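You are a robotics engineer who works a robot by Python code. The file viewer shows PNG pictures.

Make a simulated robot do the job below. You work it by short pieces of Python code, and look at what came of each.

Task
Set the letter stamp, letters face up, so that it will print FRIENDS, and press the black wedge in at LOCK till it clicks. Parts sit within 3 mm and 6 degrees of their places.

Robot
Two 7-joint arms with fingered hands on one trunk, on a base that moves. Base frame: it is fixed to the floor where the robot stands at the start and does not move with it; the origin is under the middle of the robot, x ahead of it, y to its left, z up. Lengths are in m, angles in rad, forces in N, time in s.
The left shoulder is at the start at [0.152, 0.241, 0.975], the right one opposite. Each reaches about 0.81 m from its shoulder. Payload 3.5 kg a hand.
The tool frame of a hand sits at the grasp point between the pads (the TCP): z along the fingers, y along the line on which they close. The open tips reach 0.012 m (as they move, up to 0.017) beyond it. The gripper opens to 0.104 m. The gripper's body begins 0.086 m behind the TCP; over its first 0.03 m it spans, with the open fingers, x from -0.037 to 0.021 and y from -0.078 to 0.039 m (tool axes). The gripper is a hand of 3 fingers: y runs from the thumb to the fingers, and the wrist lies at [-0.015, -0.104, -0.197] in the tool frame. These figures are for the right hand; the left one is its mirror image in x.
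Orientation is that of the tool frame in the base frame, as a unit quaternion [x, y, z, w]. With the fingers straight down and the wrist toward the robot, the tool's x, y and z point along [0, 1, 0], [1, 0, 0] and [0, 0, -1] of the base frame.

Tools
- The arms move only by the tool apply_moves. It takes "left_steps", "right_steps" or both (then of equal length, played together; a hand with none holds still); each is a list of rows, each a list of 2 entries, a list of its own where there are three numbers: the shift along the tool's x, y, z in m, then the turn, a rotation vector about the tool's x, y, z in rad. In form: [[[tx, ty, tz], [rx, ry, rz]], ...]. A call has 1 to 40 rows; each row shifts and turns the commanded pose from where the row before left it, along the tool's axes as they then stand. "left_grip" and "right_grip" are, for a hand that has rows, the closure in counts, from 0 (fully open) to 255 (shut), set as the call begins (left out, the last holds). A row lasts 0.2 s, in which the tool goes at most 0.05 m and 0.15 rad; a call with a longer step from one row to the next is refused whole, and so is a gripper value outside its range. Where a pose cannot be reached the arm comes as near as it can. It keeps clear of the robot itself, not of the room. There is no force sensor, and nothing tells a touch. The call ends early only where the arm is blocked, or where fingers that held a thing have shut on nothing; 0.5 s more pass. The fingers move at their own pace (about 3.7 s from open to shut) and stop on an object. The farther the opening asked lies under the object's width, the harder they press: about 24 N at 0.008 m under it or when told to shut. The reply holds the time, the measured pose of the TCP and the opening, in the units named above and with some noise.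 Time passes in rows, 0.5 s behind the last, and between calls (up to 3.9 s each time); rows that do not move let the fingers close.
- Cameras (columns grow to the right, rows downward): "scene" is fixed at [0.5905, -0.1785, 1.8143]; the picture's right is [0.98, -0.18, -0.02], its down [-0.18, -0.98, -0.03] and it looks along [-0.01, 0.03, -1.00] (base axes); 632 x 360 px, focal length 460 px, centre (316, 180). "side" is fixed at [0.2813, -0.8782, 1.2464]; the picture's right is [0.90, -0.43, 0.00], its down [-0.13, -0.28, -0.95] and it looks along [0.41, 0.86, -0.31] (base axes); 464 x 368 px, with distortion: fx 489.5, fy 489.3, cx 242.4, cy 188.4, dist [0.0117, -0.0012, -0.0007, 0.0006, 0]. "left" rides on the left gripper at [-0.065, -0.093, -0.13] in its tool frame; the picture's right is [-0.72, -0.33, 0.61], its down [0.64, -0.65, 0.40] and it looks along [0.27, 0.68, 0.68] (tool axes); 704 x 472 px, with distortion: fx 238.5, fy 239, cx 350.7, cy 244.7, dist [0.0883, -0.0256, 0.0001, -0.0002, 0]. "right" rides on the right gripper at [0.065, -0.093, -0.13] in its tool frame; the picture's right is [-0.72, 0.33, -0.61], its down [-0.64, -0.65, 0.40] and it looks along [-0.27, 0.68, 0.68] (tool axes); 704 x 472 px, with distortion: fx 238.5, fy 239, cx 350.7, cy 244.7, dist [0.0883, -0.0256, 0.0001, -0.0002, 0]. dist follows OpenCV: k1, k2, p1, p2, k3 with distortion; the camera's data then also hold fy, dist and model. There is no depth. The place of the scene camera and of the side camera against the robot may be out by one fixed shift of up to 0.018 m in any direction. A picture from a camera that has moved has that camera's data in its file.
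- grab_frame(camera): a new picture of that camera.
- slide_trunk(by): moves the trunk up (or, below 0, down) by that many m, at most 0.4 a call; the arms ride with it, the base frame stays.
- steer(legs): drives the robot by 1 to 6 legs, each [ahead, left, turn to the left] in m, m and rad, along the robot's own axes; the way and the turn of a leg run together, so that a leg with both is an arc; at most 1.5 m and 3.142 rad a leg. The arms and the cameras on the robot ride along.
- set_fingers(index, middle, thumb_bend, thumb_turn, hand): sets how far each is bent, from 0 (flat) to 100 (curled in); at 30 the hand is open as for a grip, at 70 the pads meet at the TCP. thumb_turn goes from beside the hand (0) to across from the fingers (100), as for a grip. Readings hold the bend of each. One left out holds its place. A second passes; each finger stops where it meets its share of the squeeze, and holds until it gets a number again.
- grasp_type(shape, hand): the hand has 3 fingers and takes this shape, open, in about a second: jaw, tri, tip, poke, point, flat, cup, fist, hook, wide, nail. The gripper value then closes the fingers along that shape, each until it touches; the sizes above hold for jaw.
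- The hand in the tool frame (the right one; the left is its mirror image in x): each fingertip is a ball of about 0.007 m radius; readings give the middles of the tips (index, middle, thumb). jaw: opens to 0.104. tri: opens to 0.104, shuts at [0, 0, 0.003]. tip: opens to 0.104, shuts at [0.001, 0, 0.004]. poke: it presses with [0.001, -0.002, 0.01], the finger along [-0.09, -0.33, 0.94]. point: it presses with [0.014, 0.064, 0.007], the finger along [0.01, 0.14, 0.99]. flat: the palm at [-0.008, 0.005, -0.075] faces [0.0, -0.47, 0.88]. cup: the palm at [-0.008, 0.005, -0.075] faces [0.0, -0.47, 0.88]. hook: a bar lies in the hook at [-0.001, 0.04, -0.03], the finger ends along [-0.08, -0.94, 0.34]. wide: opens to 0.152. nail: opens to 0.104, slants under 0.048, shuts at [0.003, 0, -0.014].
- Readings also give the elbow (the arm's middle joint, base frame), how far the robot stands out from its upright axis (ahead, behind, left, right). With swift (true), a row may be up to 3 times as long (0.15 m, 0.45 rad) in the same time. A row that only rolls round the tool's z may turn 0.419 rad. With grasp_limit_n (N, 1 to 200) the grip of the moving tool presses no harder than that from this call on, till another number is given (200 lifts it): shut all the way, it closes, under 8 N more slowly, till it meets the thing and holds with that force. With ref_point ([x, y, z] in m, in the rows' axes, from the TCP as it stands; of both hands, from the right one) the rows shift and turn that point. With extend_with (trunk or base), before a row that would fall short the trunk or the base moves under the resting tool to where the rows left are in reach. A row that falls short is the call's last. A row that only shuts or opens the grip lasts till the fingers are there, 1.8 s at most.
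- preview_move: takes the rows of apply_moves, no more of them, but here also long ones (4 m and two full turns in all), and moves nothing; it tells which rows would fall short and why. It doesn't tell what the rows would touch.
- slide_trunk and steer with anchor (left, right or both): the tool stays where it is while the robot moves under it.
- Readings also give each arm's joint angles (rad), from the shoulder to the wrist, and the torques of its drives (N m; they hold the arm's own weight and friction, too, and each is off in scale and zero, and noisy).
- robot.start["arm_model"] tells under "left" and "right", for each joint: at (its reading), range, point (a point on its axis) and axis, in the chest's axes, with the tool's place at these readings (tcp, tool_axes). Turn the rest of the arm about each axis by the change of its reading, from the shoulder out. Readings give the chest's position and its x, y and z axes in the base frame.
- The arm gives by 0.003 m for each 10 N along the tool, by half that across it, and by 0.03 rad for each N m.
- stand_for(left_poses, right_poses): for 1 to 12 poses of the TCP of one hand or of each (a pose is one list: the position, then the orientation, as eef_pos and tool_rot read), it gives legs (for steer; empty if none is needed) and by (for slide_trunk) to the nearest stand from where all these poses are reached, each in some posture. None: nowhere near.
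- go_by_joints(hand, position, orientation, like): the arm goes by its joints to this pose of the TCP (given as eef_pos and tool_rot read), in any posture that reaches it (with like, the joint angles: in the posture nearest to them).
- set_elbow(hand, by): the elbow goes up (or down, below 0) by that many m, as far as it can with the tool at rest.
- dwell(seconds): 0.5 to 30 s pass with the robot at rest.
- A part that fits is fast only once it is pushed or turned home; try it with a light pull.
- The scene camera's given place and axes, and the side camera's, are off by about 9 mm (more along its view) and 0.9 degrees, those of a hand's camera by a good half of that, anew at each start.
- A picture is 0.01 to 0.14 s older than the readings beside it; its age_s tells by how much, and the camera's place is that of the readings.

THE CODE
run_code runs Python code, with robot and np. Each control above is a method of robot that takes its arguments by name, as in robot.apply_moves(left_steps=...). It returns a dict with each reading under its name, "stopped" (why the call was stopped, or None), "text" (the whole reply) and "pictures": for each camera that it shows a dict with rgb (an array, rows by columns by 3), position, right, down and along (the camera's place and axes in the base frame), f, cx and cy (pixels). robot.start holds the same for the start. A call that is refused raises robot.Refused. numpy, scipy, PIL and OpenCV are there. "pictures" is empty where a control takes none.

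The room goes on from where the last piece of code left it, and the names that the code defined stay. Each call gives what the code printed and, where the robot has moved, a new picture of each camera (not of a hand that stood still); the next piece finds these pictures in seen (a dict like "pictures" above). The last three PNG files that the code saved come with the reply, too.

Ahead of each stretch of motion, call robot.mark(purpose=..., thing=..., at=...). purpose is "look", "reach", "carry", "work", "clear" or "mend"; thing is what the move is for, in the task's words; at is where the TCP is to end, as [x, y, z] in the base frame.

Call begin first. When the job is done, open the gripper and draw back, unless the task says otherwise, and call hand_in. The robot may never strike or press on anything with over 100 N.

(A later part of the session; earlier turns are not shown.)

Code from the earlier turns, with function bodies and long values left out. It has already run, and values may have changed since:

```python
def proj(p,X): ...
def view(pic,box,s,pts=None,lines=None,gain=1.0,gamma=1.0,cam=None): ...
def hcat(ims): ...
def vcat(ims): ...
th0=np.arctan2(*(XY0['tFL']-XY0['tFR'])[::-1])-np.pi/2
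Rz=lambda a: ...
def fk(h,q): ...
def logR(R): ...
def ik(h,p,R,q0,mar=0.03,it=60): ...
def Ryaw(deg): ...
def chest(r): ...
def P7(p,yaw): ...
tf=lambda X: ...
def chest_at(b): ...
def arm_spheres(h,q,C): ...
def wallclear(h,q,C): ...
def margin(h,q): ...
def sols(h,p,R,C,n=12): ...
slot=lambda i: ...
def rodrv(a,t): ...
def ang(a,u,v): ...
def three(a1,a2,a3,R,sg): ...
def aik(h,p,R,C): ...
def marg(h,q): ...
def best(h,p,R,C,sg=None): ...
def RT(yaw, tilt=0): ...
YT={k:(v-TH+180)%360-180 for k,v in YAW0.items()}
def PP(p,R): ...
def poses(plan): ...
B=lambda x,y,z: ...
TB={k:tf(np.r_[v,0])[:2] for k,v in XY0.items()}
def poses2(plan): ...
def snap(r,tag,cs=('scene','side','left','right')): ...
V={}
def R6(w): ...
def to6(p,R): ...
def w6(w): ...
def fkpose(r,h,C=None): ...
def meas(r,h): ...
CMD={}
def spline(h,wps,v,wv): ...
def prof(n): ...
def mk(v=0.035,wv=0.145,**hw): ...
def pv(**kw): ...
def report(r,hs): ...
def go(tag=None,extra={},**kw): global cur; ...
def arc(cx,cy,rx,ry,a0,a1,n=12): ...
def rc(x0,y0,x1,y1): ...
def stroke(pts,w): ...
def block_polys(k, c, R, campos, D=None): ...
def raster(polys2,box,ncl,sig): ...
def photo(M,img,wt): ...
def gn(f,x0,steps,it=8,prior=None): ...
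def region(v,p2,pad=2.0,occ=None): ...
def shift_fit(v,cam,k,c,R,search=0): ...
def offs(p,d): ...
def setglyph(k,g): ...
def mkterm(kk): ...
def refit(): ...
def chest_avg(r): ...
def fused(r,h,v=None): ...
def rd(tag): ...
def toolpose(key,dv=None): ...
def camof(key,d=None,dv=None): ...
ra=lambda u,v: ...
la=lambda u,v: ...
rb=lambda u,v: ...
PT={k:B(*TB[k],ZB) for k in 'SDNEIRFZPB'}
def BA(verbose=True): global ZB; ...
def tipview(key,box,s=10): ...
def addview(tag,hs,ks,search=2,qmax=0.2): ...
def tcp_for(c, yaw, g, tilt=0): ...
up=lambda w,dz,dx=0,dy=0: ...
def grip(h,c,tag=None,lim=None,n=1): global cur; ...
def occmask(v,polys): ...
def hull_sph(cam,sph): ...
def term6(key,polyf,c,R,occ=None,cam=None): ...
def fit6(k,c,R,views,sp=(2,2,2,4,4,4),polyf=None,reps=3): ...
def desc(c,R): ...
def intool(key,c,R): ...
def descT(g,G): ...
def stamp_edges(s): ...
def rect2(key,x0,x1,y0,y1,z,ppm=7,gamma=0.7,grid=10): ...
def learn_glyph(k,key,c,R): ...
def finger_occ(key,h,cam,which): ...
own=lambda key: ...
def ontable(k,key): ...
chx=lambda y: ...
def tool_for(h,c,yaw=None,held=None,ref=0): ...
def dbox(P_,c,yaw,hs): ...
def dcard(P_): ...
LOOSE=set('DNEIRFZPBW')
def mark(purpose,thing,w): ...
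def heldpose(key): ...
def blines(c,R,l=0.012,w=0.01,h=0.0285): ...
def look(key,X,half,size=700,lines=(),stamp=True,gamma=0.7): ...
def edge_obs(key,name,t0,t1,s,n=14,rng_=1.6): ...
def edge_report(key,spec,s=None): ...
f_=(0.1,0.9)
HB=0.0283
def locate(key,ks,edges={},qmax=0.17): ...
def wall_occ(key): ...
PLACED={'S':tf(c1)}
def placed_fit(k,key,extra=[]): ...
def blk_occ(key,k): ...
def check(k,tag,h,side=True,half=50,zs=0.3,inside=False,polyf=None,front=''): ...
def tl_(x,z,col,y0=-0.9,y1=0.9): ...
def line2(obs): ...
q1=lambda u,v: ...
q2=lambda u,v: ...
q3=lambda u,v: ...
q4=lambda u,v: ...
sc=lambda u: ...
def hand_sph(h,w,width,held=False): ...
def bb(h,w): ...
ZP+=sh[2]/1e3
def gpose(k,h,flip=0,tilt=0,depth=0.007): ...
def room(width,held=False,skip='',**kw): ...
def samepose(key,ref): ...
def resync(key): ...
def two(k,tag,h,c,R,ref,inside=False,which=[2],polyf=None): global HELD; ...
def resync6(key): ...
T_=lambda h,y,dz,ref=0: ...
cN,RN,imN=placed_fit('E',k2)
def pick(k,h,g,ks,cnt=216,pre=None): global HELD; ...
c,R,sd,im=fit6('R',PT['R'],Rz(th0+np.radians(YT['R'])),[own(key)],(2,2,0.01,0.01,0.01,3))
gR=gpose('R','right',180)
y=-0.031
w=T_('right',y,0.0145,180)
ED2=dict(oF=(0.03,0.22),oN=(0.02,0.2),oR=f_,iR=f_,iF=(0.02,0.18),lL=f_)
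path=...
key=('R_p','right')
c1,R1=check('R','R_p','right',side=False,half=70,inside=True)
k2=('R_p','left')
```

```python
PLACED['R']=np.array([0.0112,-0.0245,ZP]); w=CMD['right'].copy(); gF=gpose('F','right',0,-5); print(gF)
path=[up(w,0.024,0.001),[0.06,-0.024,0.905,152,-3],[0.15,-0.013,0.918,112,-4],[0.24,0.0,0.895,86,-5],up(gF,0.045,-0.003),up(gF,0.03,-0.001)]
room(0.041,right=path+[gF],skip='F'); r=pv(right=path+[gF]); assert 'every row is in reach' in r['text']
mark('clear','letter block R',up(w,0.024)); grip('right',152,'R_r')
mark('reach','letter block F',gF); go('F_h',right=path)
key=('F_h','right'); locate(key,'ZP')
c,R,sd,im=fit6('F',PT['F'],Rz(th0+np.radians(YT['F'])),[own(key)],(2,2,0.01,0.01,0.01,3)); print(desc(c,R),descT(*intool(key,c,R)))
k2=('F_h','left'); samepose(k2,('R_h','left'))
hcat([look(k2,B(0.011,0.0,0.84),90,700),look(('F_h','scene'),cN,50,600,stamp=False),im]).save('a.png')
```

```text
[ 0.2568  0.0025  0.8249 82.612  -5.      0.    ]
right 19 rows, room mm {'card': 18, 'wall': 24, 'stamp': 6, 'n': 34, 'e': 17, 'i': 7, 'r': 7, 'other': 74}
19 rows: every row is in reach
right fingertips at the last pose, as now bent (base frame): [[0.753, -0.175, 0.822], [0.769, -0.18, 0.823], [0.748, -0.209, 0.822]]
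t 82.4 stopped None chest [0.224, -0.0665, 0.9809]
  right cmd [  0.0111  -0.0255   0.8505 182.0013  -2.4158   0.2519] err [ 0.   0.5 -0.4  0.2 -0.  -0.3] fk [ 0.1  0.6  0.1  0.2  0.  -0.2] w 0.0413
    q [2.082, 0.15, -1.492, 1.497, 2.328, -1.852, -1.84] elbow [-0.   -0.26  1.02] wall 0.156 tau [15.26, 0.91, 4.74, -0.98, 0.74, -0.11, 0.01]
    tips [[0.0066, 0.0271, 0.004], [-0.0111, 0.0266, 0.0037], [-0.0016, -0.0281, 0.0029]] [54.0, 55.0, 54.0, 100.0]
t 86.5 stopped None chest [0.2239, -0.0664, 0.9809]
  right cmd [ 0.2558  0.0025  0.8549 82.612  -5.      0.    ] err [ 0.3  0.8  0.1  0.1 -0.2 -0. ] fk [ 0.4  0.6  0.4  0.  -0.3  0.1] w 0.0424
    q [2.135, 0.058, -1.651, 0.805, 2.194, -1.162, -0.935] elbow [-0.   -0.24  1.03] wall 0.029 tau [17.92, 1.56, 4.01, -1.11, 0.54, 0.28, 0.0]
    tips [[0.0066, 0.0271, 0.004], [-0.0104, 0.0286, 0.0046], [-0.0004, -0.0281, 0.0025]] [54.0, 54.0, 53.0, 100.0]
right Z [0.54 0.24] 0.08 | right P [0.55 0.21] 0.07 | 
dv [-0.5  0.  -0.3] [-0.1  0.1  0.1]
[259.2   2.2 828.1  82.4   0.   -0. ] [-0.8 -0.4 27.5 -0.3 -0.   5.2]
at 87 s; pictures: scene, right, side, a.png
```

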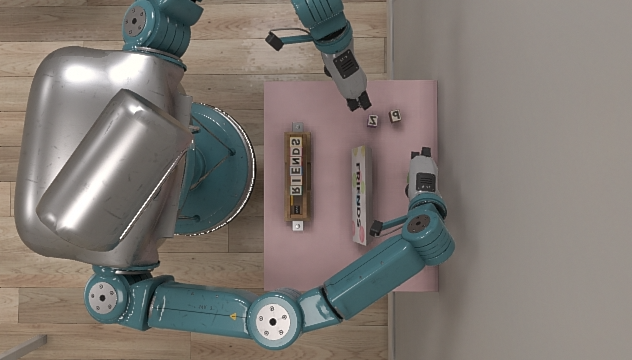

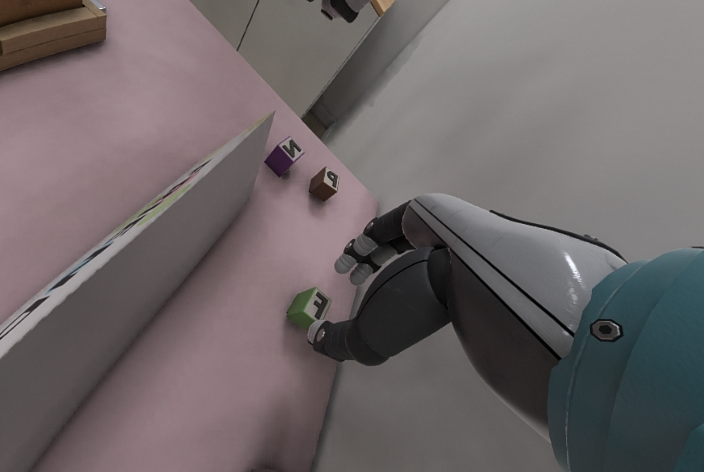

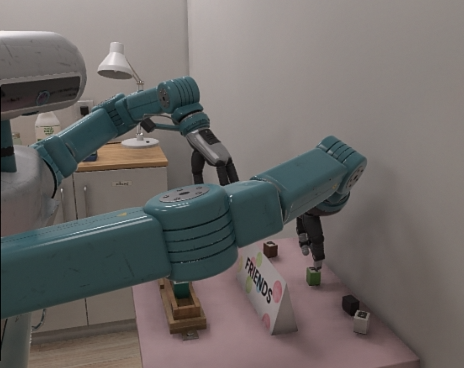

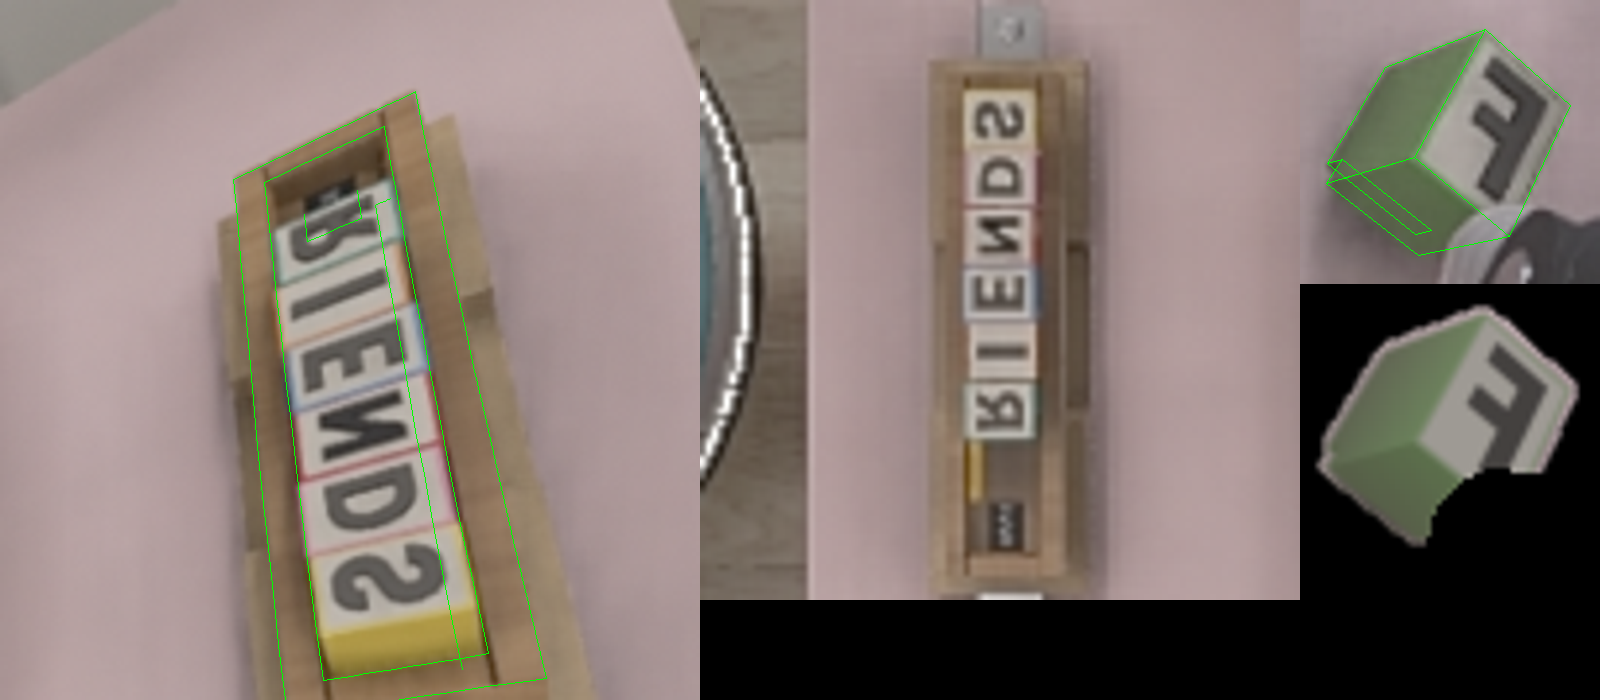

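```python
resync(('F_h','right'))
pick('F','right',gF,'FP')
LOOSE.discard('F')
y=-0.050; w=T_('right',y,0.0145); print(w)
path=[up(gF,0.06,-0.007),[0.215,-0.003,0.925,66,-5],[0.135,-0.022,0.932,38,-5],[0.05,-0.046,0.905,8,*w[4:]],up(w,0.012,0.003,-0.002),w]
room(0.022,True,right=path); r=pv(right=path+[up(w,-0.0145),up(w,-0.0145,0,0.006)])
```

```text
resync [0.1 0.6 0.5]
t 88.0 stopped None chest [0.2237, -0.0664, 0.9814]
  right cmd [ 0.2568  0.0025  0.8249 82.612  -5.      0.    ] err [ 0.5 -0.1  0.5  0.1 -0.2 -0. ] fk [-0.3  0.5 -0.9  0.1 -0.1  0.1] w 0.0424
    q [2.096, 0.068, -1.702, 0.834, 2.213, -1.098, -0.958] elbow [-0.   -0.24  1.02] wall 0.028 tau [18.4, 0.25, 4.02, -1.27, 0.58, 0.28, 0.03]
    tips [[0.0066, 0.0271, 0.004], [-0.0104, 0.0286, 0.0046], [-0.0004, -0.0281, 0.0025]] [54.0, 54.0, 53.0, 100.0]
t 89.2 stopped None chest [0.2236, -0.0665, 0.9815]
  right cmd [ 0.2568  0.0025  0.8249 82.612  -5.      0.    ] err [ 0.5 -0.1  0.6  0.1 -0.2 -0. ] fk [-0.4  0.4 -0.7  0.1 -0.1  0.1] w 0.0241
    q [2.096, 0.068, -1.702, 0.834, 2.213, -1.098, -0.958] elbow [-0.   -0.24  1.02] wall 0.028 tau [18.85, 0.84, 3.92, -1.13, 0.61, 0.33, 0.05]
    tips [[0.0067, 0.0171, 0.0029], [-0.0115, 0.0194, 0.0033], [-0.0001, -0.0171, 0.0017]] [63.0, 62.0, 61.0, 100.0]
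right F [0.22 0.6 ] 0.17 | right P [0.31 0.22] 0.07 | 
dv [-0.2  0.4 -0.2] [-0.4 -0.   0.3]
before [259.    2.3 828.1  82.8  -0.   -0. ] [-2.3 -0.3 -3.1  0.  -0.1  5.2]
held [259.2   3.6 828.   84.    0.3   0.1] [-2.3  1.1 -3.   1.3  0.2  5.2]
[ 0.0101 -0.0479  0.8655 -1.0838 -5.235  -0.289 ]
right 17 rows, room mm {'card': 18, 'wall': 24, 'stamp': 2, 'i': 21, 'r': 3, 'other': 100}
18 rows: every row is in reach
right fingertips at the last pose, as now bent (base frame): [[0.521, -0.191, 0.848], [0.519, -0.208, 0.849], [0.486, -0.19, 0.849]]
at 89 s; pictures: scene, right, side, a.png
```

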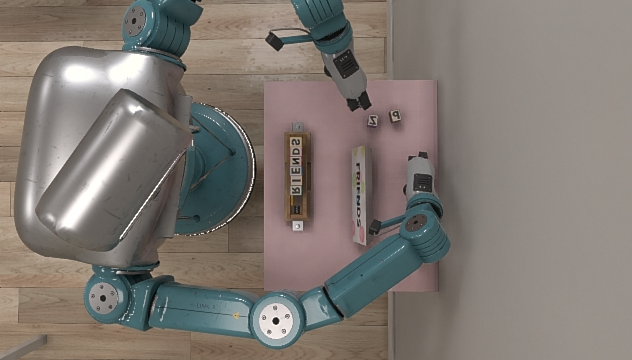

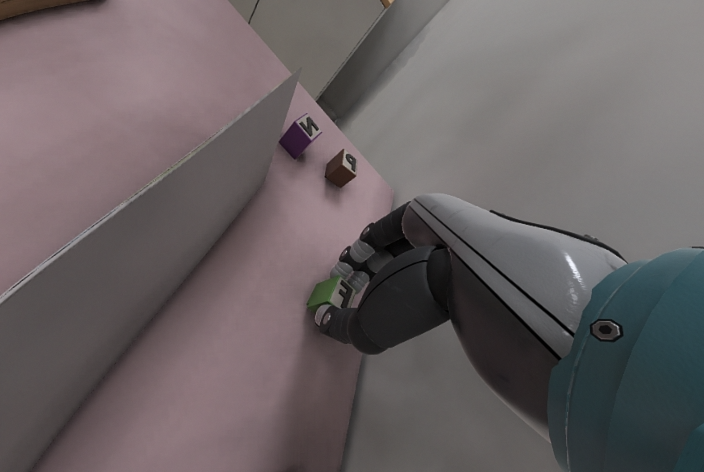

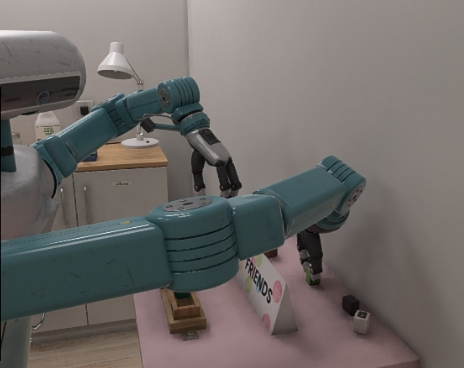

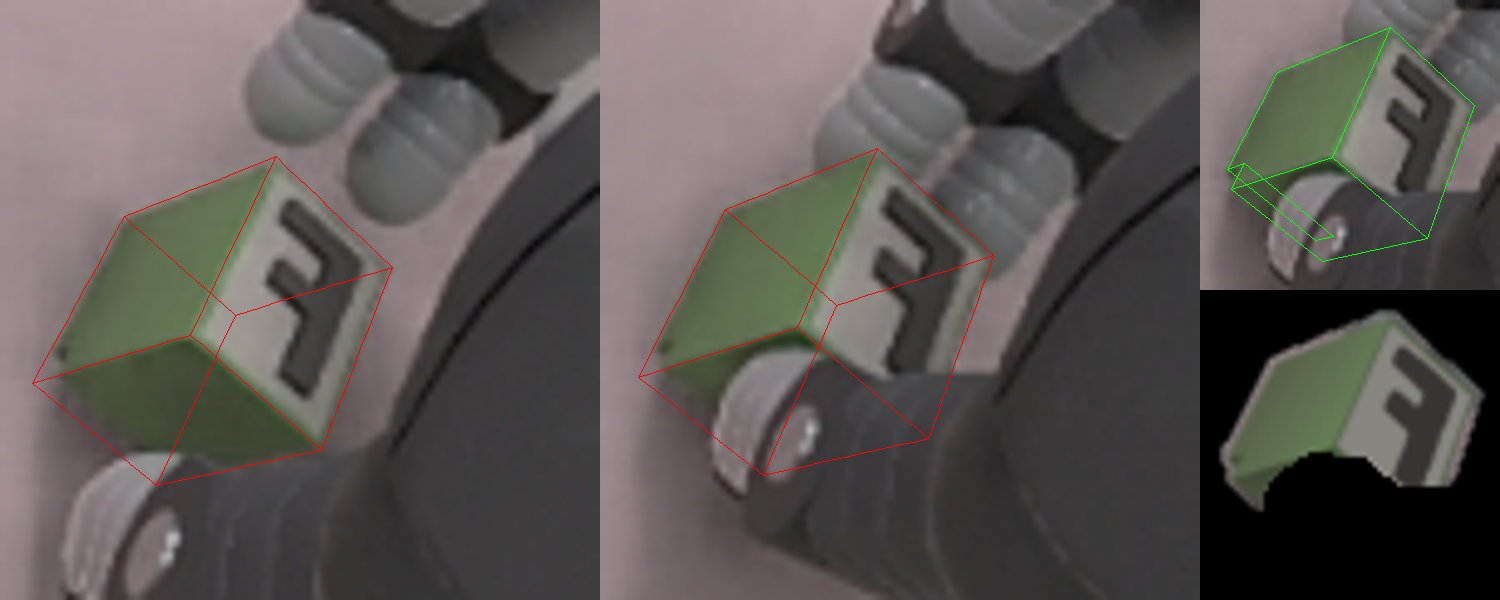

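```python
mark('carry','letter block F',up(w,-0.0145,0,0.006))
go('F_o',right=path)
key=('F_o','right'); print(tf(camof(key)['position']))
ED3=dict(oN=(0.4,0.95),oL=f_,iN=(0.4,0.95))
locate(key,'ZP',ED3); edge_report(key,ED3)
c1,R1=check('F','F_o','right',side=True,half=70,front='R')
c2,R2=two('F','F_o','right',c1,R1,('R_h','left'),which=[0])
```

```text
t 93.1 stopped None chest [0.2236, -0.0666, 0.9812]
  right cmd [ 0.0101 -0.0479  0.8655 -1.0838 -5.235  -0.289 ] err [-0.1 -2.  -0.4  0.3  0.2  0.1] fk [-0.6 -1.4 -0.2  0.3  0.3  0.2] w 0.0233
    q [2.628, 0.33, -1.752, 2.353, 1.464, -1.429, 1.883] elbow [-0.08 -0.3   1.16] wall 0.339 tau [10.3, 0.72, 3.53, -2.65, -0.59, -0.04, 0.01]
    tips [[0.005, 0.0169, 0.0031], [-0.0111, 0.018, 0.0034], [-0.0001, -0.0171, 0.0017]] [63.0, 62.0, 62.0, 100.0]
[-0.0811  0.0289  0.9975]
right Z [-0.2 -0.4] 0.22 | right P [-0.12 -0.31] 0.32 | 
dv [ 0.3 -0.3  0.1] [ 0.1 -0.1 -0.2]
('F_o', 'right') {'oN': (0.06, 0.06, 10), 'oL': (0.0, 0.18, 14), 'iN': (-0.09, 0.1, 14)}
as held [ 11.4 -52.  869.    0.5   0.2   0.3] seen [ 10.9 -52.1 869.1  -0.4   1.7   1.4] foot [ 10.1 -51.4 840.8] chx 11.2 in hand [-2.5  0.6 -3.   0.5  1.8  6.4]
two views [ 10.4 -51.6 869.8  -0.8   2.3   1.9] foot [  9.3 -50.7 841.5]
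at 93 s; pictures: scene, right, side, a.png, b.png
```

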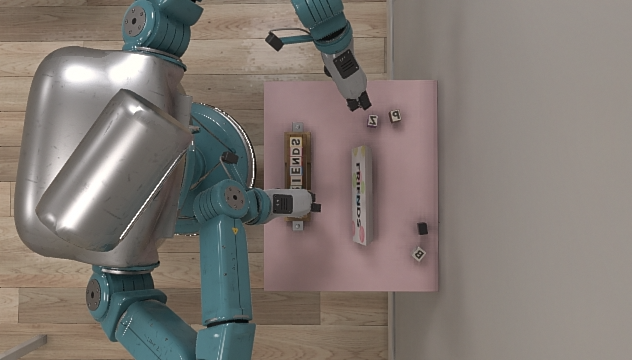

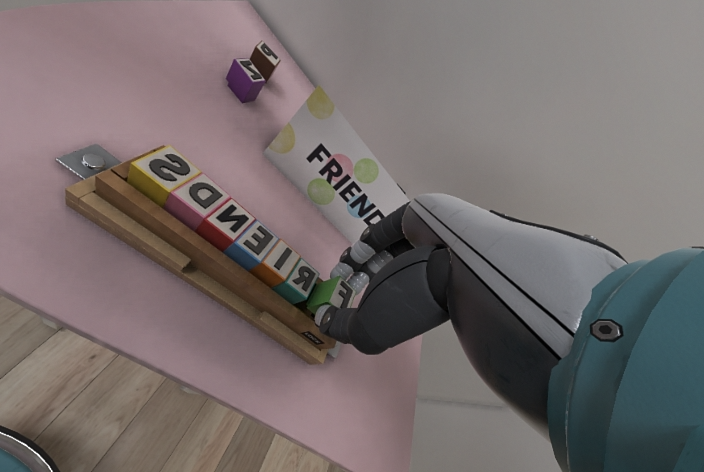

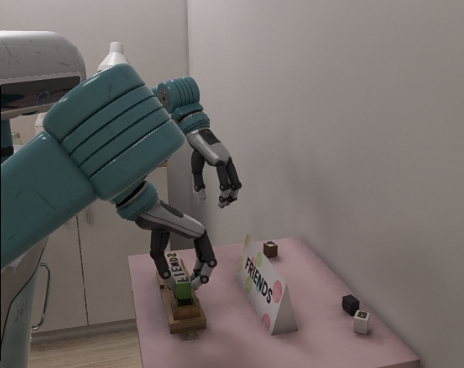

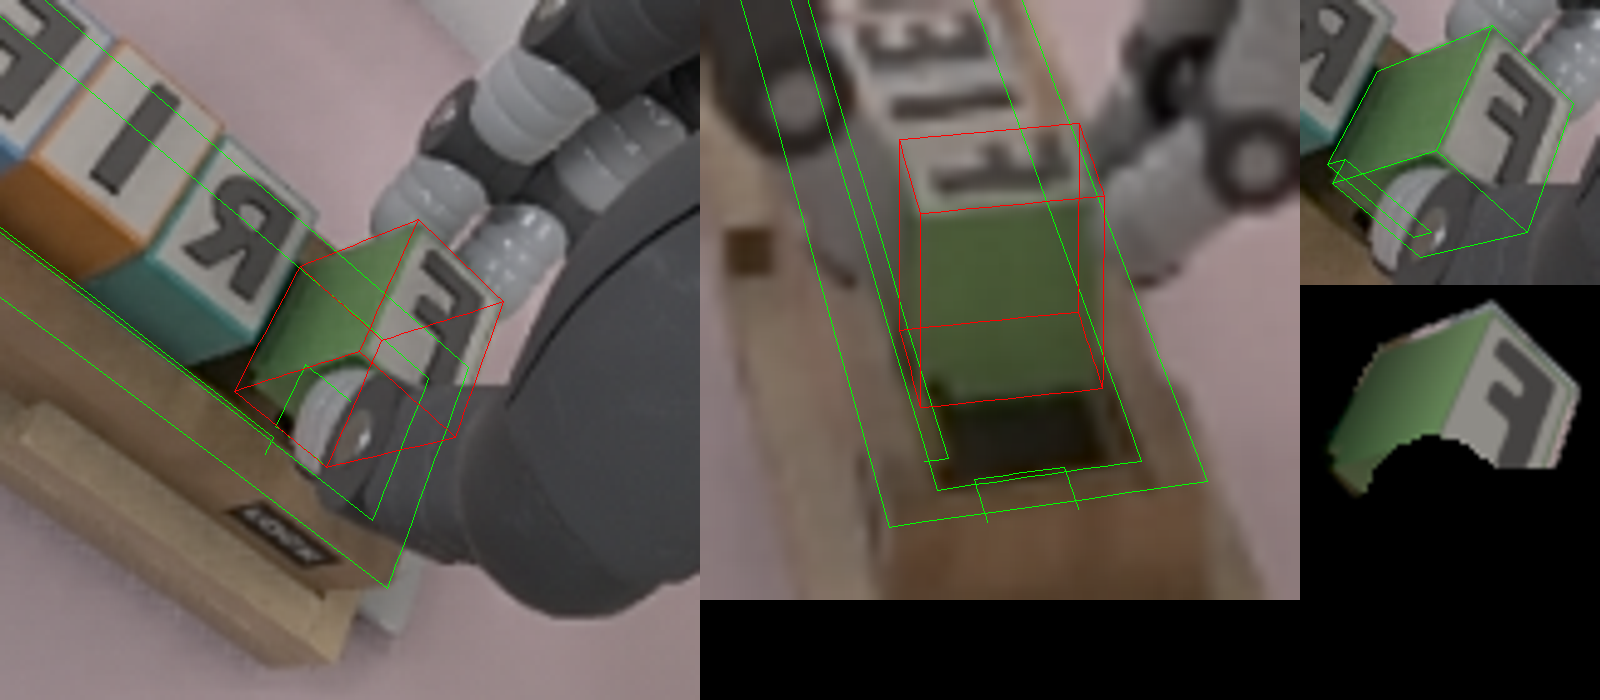

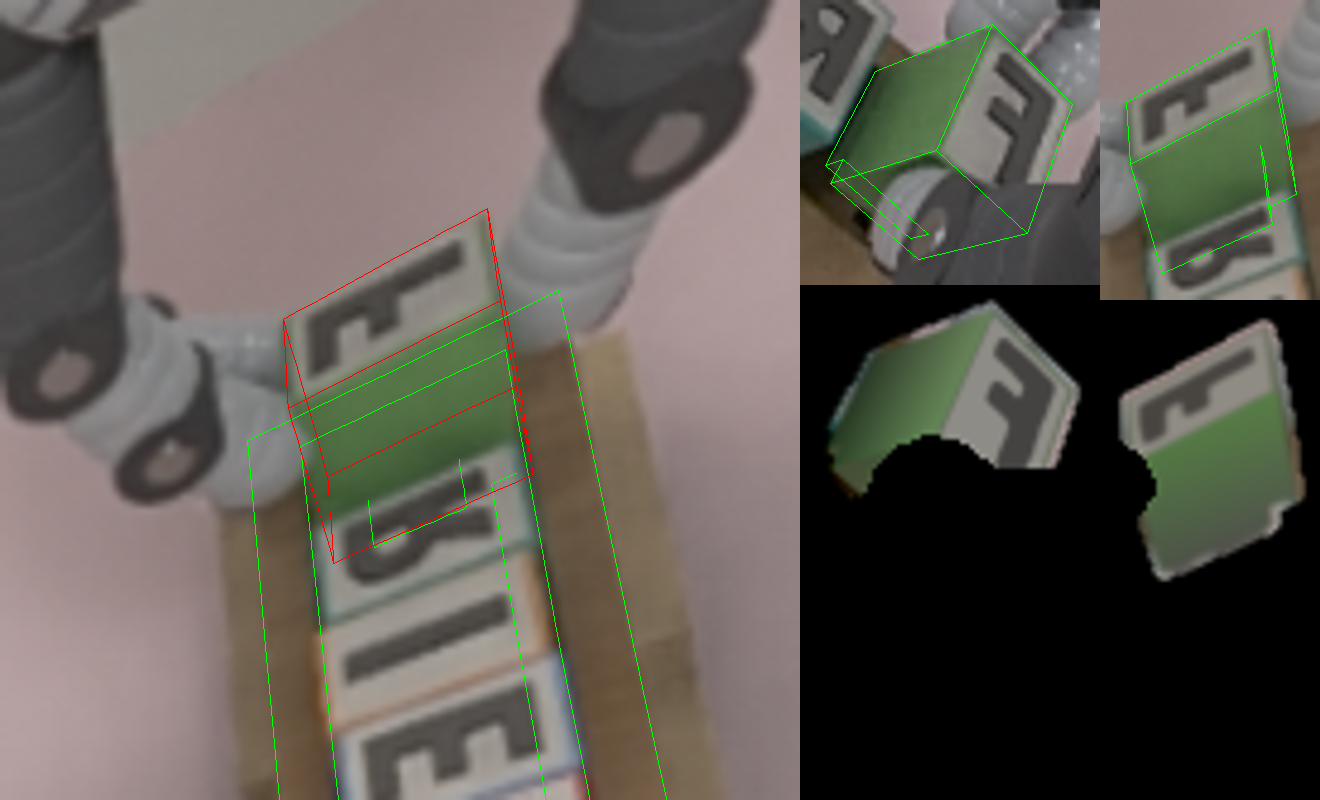

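```python
k2=('F_o','left'); k3=('F_o','side')
c2,R2,sd,im=fit6('F',c1,R1,[(key,own(key)[1]+blk_occ(key,'R')),(k2,finger_occ(k2,'right',camof(k2),[0])+blk_occ(k2,'R')),(k3,[])],(2,2,1,2,2,3)); print(desc(c2,R2),(tf(c2-HB*R2[:,2])*1e3).round(1))
HELD=intool(key,c2,R2)
cW=B(0.279,-0.105,0.824)
WK=[('D_h','right'),('D_d','right'),('a1','right'),('N_h','right'),('F_o','side'),('a1','left'),('F_o','left'),('N_h','left'),('start','scene'),('stand','left'),('start','right'),('stand','right')]
ims=[look(k,cW-[0,0,0.012],18,380,stamp=False,gamma=0.45) for k in WK]
vcat([hcat(ims[:4]),hcat(ims[4:8]),hcat(ims[8:])]).save('a.png')
for k in WK: print(k,tf(camof(k)['position']))
```

```text
[ 10.5 -51.8 869.6  -0.7   1.5   1.8] [  9.8 -50.9 841.3]
('D_h', 'right') [0.0674 0.1121 0.992 ]
('D_d', 'right') [0.0674 0.1119 0.9626]
('a1', 'right') [-0.002  -0.2284  1.088 ]
('N_h', 'right') [-0.0536 -0.2345  1.0274]
('F_o', 'side') [-0.0877 -0.7439  1.2358]
('a1', 'left') [0.0381 0.1195 1.234 ]
('F_o', 'left') [0.0044 0.2067 1.0572]
('N_h', 'left') [0.1871 0.2617 0.9703]
('start', 'scene') [ 0.0771 -0.0161  1.8056]
('stand', 'left') [ 0.0491 -0.0422  1.3553]
('start', 'right') [-0.1291 -0.1159  1.2474]
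('stand', 'right') [-0.1017 -0.2354  1.2467]
at 93 s; pictures: a.png
```

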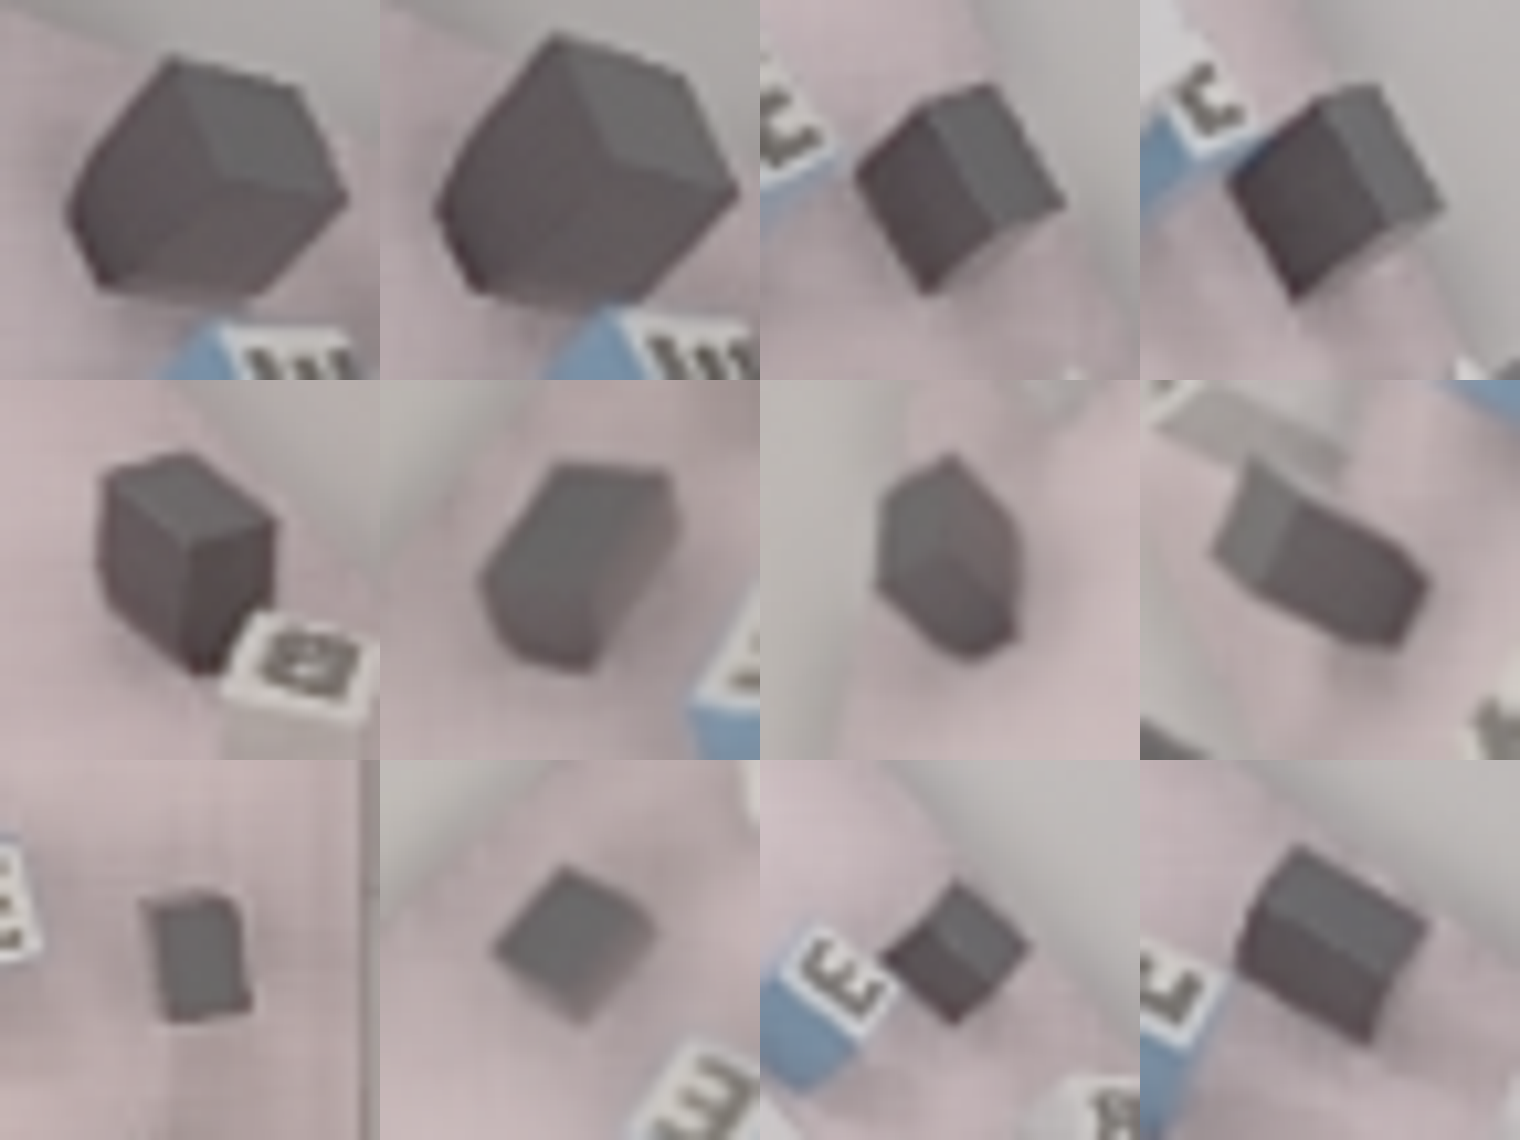

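```python
WD=np.array([24,17,26,8,2,2.0])
def wedge_polys(c,R,campos,D=None):
    l,w,h,t,a,b=(WD if D is None else D)*1e-3; l/=2; w/=2; e=R.T@(campos-c); out=[]
    pr=[(w,0),(w,-h+t),(w-a,-h),(-w+b,-h),(-w,-h+t),(-w,0)]
    for s,i,j,k in((1,0,1,2),(-1,5,4,3)):
        for p,q in((pr[j],pr[k]),(pr[i],pr[j])):
            n=s*np.array([-(q[1]-p[1]),q[0]-p[0]])
            if n@(e[1:]-p)>0: out.append((5,[(l,*p),(l,*q),(-l,*q),(-l,*p)]))
    for s in(1,-1):
        if s*e[0]>l: out.append((4,[(s*l,y,z) for y,z in pr]))
    out.append((1,[(x,y,0) for x,y in rc(-l,-w,l,w)]))
    return [(cl,c+np.array(p)@R.T) for cl,p in out]
keys=[('D_h','right'),('D_d','right'),('a1','right'),('a1','left'),('F_o','left'),('start','scene'),('stand','left'),('start','right'),('stand','right'),('start','left')]
x=np.r_[279.5,-105,825,-80,WD]
for rep in range(4):
    WD=x[4:].copy(); T=[term6(k,wedge_polys,B(*x[:3]/1e3),Rz(th0+np.radians(x[3]))) for k in keys]
    def f(x):
        global WD
        WD=x[4:].copy(); return np.concatenate([t(B(*x[:3]/1e3),Rz(th0+np.radians(x[3])))/12 for t in T])
    x,r,J=gn(f,x,[0.3,0.3,0.3,1.5,0.5,0.5,0.5,1.5,0.5,0.5],5); print(x.round(2),np.sqrt(np.mean(r**2)))
WD=x[4:].copy(); cW=B(*x[:3]/1e3); RW=Rz(th0+np.radians(x[3])); TB['W']=x[:2]/1e3; YT['W']=x[3]
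ims=[t(cW,RW,True) for t in T]; vcat([hcat(ims[:5]),hcat(ims[5:])]).save('a.png')
```

```text
[ 278.04 -105.75  825.    -82.05   23.46   17.06   25.03    7.84    2.5     3.09] 0.14364871569134094
[ 278.1  -105.76  824.93  -81.96   23.47   17.16   24.95    7.55    2.75    3.07] 0.13628396347323618
[ 278.1  -105.74  824.95  -81.99   23.47   17.1    24.98    7.54    2.73    3.03] 0.13686762189931728
[ 278.07 -105.77  824.94  -81.88   23.47   17.14   24.99    7.5     2.71    3.12] 0.13710352325762998
at 93 s; pictures: a.png
```

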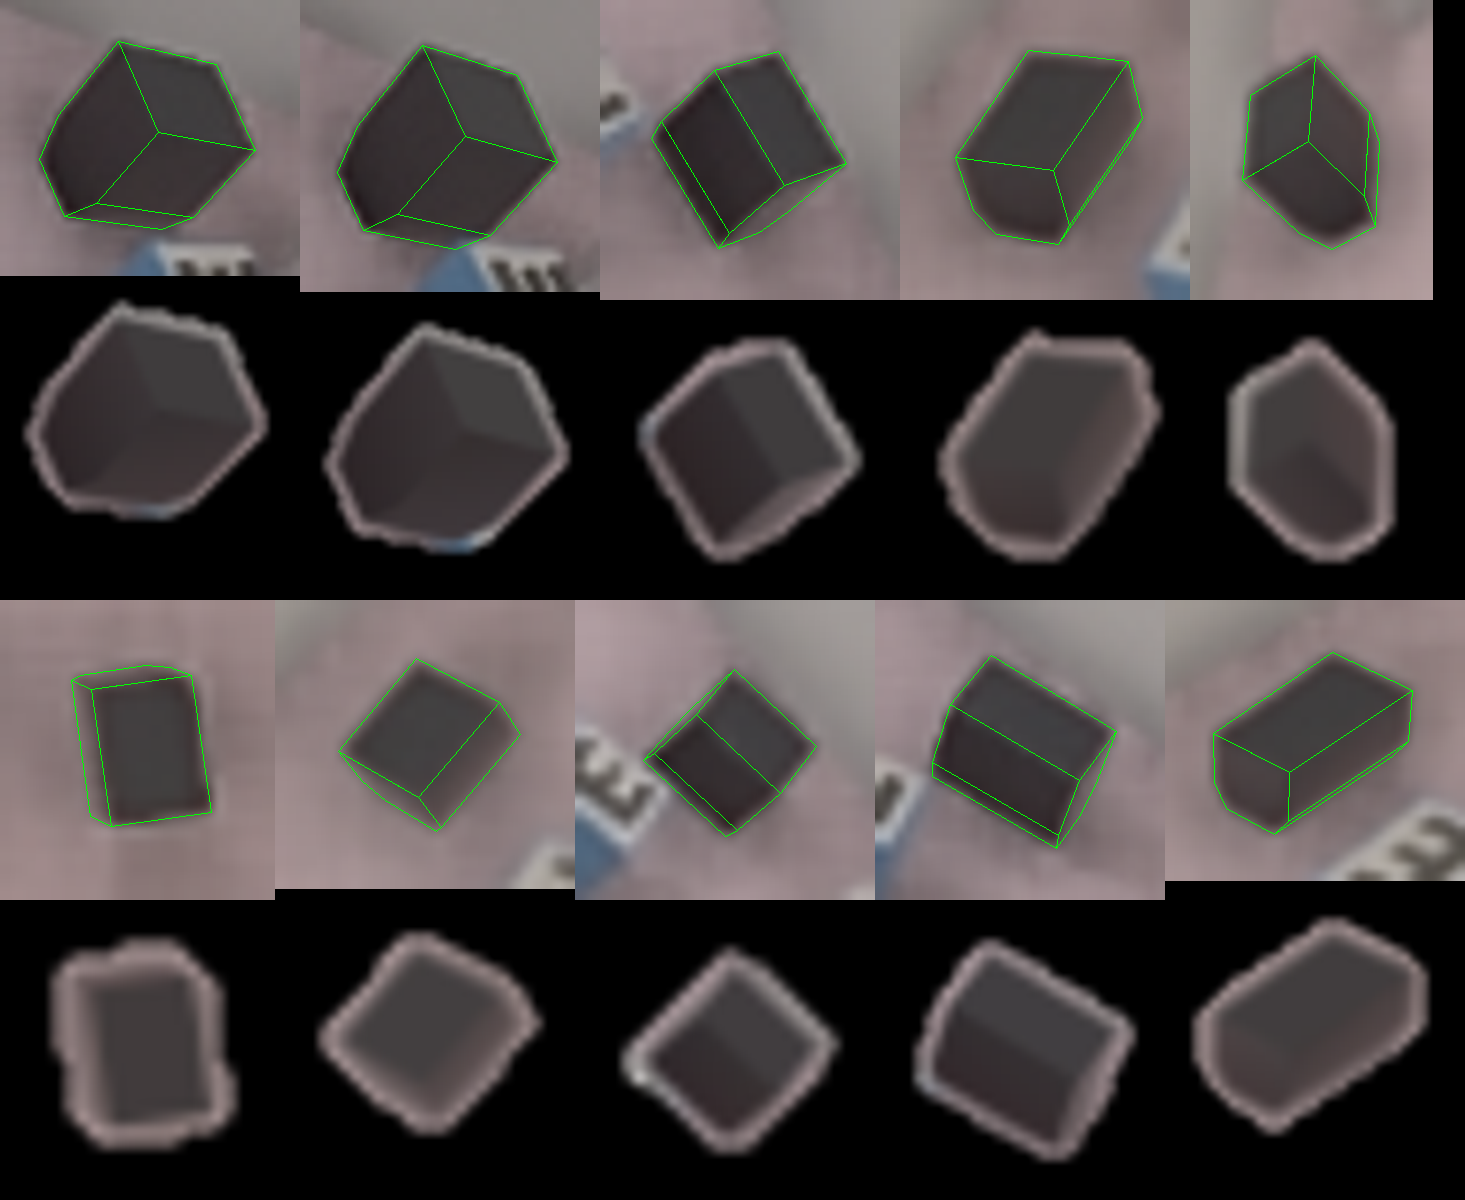

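```python
resync6(('F_o','right'))
path=[T_('right',-0.0512,0.0118),T_('right',-0.0503,0.003),T_('right',-0.048,0.001),T_('right',-0.0448,0.0005)]
go('F_p',v=0.006,right=path)
key=('F_p','right'); locate(key,'',ED3)
c1,R1=check('F','F_p','right',side=True,half=70,inside=True,front='R')
k2=('F_p','left'); samepose(k2,('R_h','left')); look(k2,c1,60,800,blines(c1,R1)).save('b.png')
```

```text
resync [ 0.2 -1.9  0.4  0.3  0.3  0.2]
t 94.5 stopped None chest [0.2237, -0.0666, 0.9811]
  right cmd [ 0.0111 -0.0429  0.8509 -0.0594 -6.7727 -1.6695] err [-0.6  1.2  0.5 -0.3 -0.2 -0.1] fk [-0.4  0.9 -0.3 -0.4 -0.2 -0.2] w 0.0232
    q [2.613, 0.255, -1.782, 2.356, 1.407, -1.449, 1.941] elbow [-0.07 -0.29  1.15] wall 0.336 tau [10.44, 1.27, 3.65, -2.37, -0.64, -0.17, 0.1]
    tips [[0.005, 0.0169, 0.0031], [-0.0111, 0.018, 0.0034], [-0.0001, -0.0171, 0.0017]] [63.0, 62.0, 62.0, 100.0]

dv [ 0.  -0.3 -0. ] [-0.   0.  -0.1]
as held [ 11.1 -44.1 855.   -0.1  -0.2  -0.2] seen [ 11.1 -44.1 855.1   0.4  -0.8   0.3] foot [ 11.5 -44.  826.8] chx 11.1 in hand [-2.3  0.2 -3.6  0.7  1.   7.3]
at 95 s; pictures: scene, right, side, a.png, b.png
```

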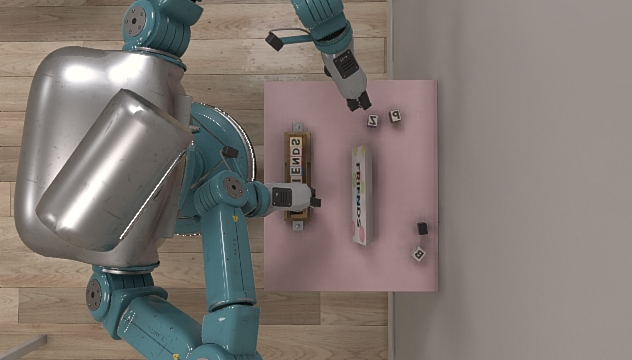

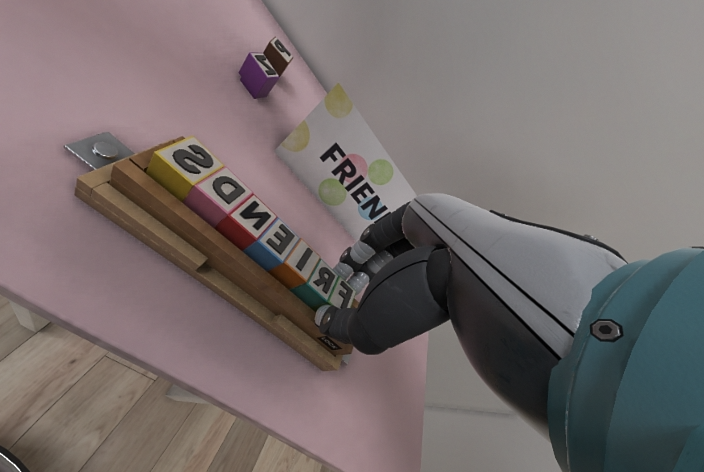

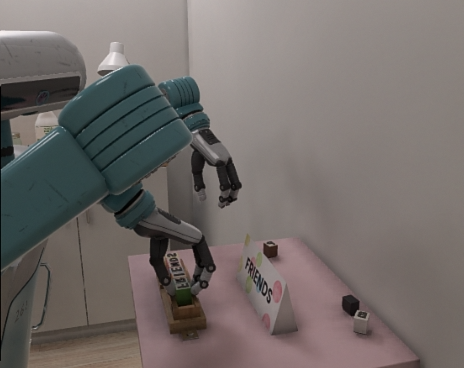

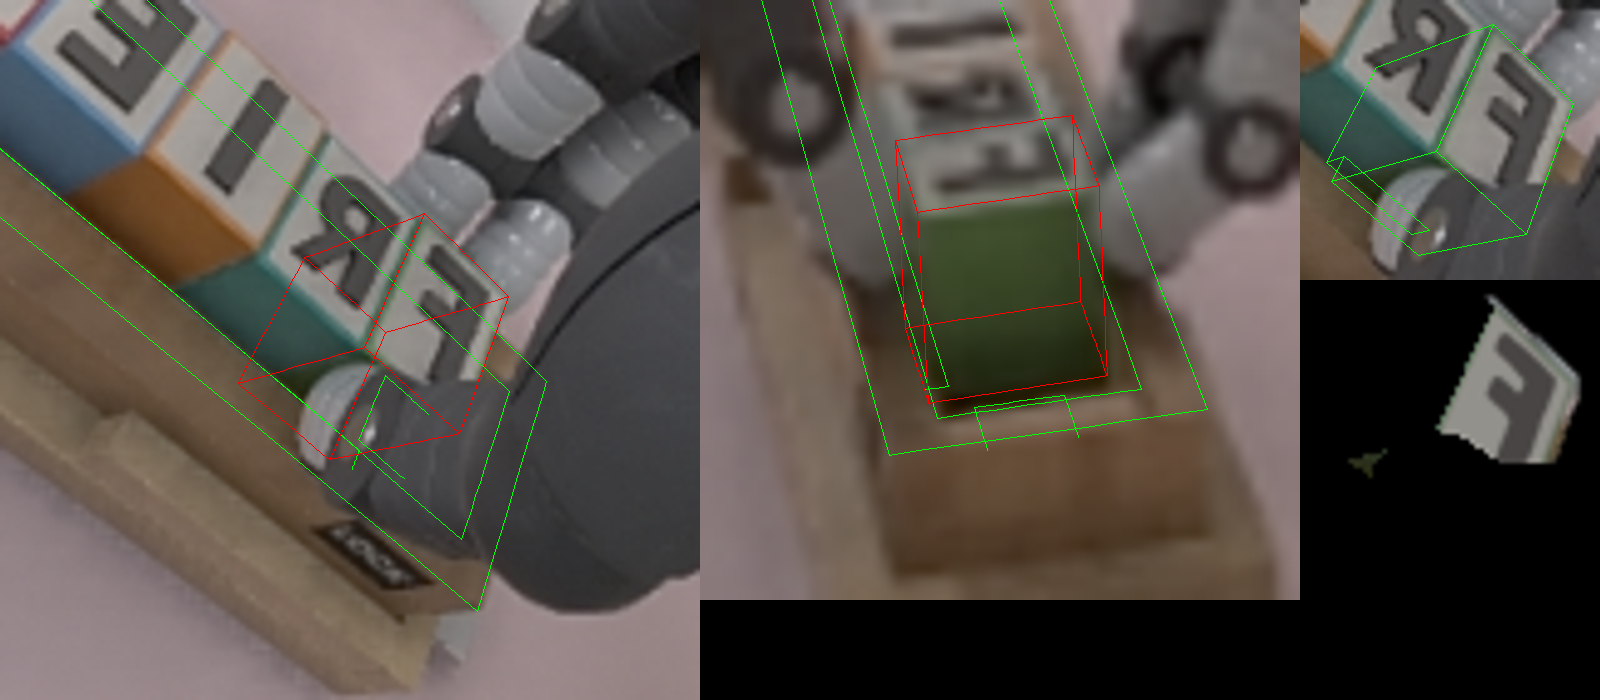

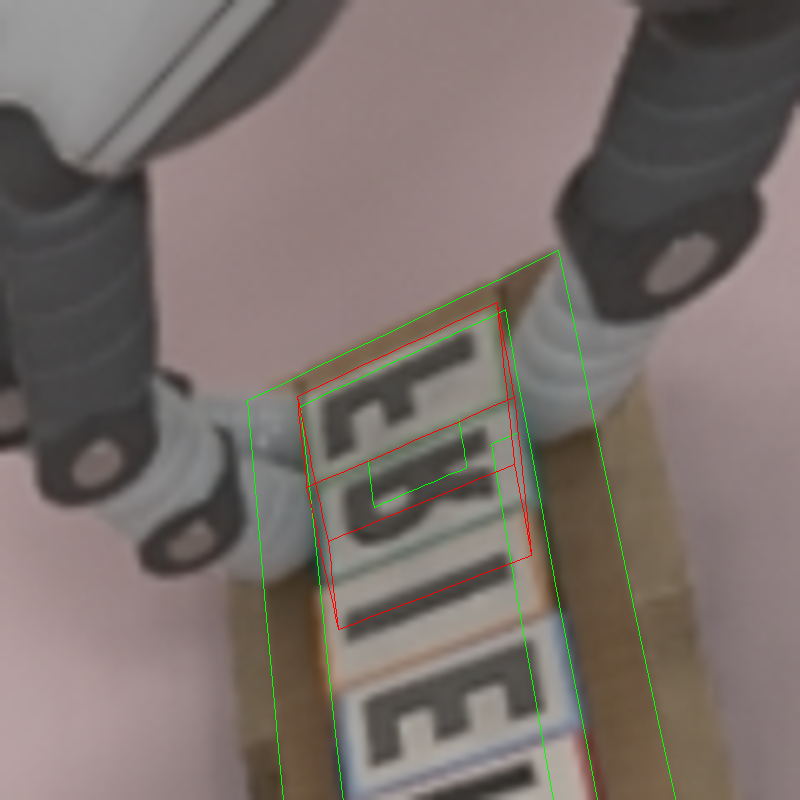

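```python
PLACED['F']=np.array([0.0112,-0.0442,ZP]); w=CMD['right'].copy()
mark('clear','letter block F',up(w,0.024)); grip('right',152,'F_r')
samepose(('I_r','right'),('N_h','right')); samepose(('I_r','left'),('I_p','left'))
ims=[]
for tag in('I_p','I_r'):
    p,R=toolpose((tag,'left')); T=V[(tag,'left')]['tips']; J=T[0]+[0,0.011,-0.012]; ls=[]
    for dx in(-0.008,0.008):
        pts=[p+R@(J+[dx,0.0075*np.cos(a),0.0075*np.sin(a)]) for a in np.linspace(0,2*np.pi,17)]; ls+=list(zip(pts,pts[1:]))
    for c_ in('right','left'):
        cam=camof((tag,c_)); u,v_=proj(cam,p+R@(J+[0,-0.006,0.005]))[0]; hf=40 if c_=='right' else 24; box=np.round([u-hf,v_-hf,u+hf,v_+hf]); print(tag,c_,box)
        ims.append(view(V[(tag,c_)],box,600/(2*hf),[np.r_[p+R@t,0.007] for t in T],ls,gamma=0.6,cam=cam))
vcat([hcat(ims[:2]),hcat(ims[2:])]).save('a.png')
```

```text
t 96.0 stopped None chest [0.2237, -0.0666, 0.9811]
  right cmd [ 0.0111 -0.0429  0.8509 -0.0594 -6.7727 -1.6695] err [-0.6  1.3  0.4 -0.3 -0.2 -0.1] fk [-0.6  0.9 -0.9 -0.4 -0.2 -0.1] w 0.0414
    q [2.611, 0.255, -1.782, 2.356, 1.407, -1.449, 1.941] elbow [-0.07 -0.29  1.15] wall 0.336 tau [11.07, 1.58, 3.6, -2.09, -0.65, -0.17, 0.05]
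    tips [[0.006, 0.0269, 0.0042], [-0.0112, 0.0285, 0.0043], [0.0, -0.0281, 0.0031]] [55.0, 54.0, 54.0, 100.0]
I_p right [149.  36. 229. 116.]
I_p left [329. 243. 377. 291.]
I_r right [164.  40. 244. 120.]
I_r left [322. 232. 370. 280.]
at 96 s; pictures: scene, right, side, a.png
```

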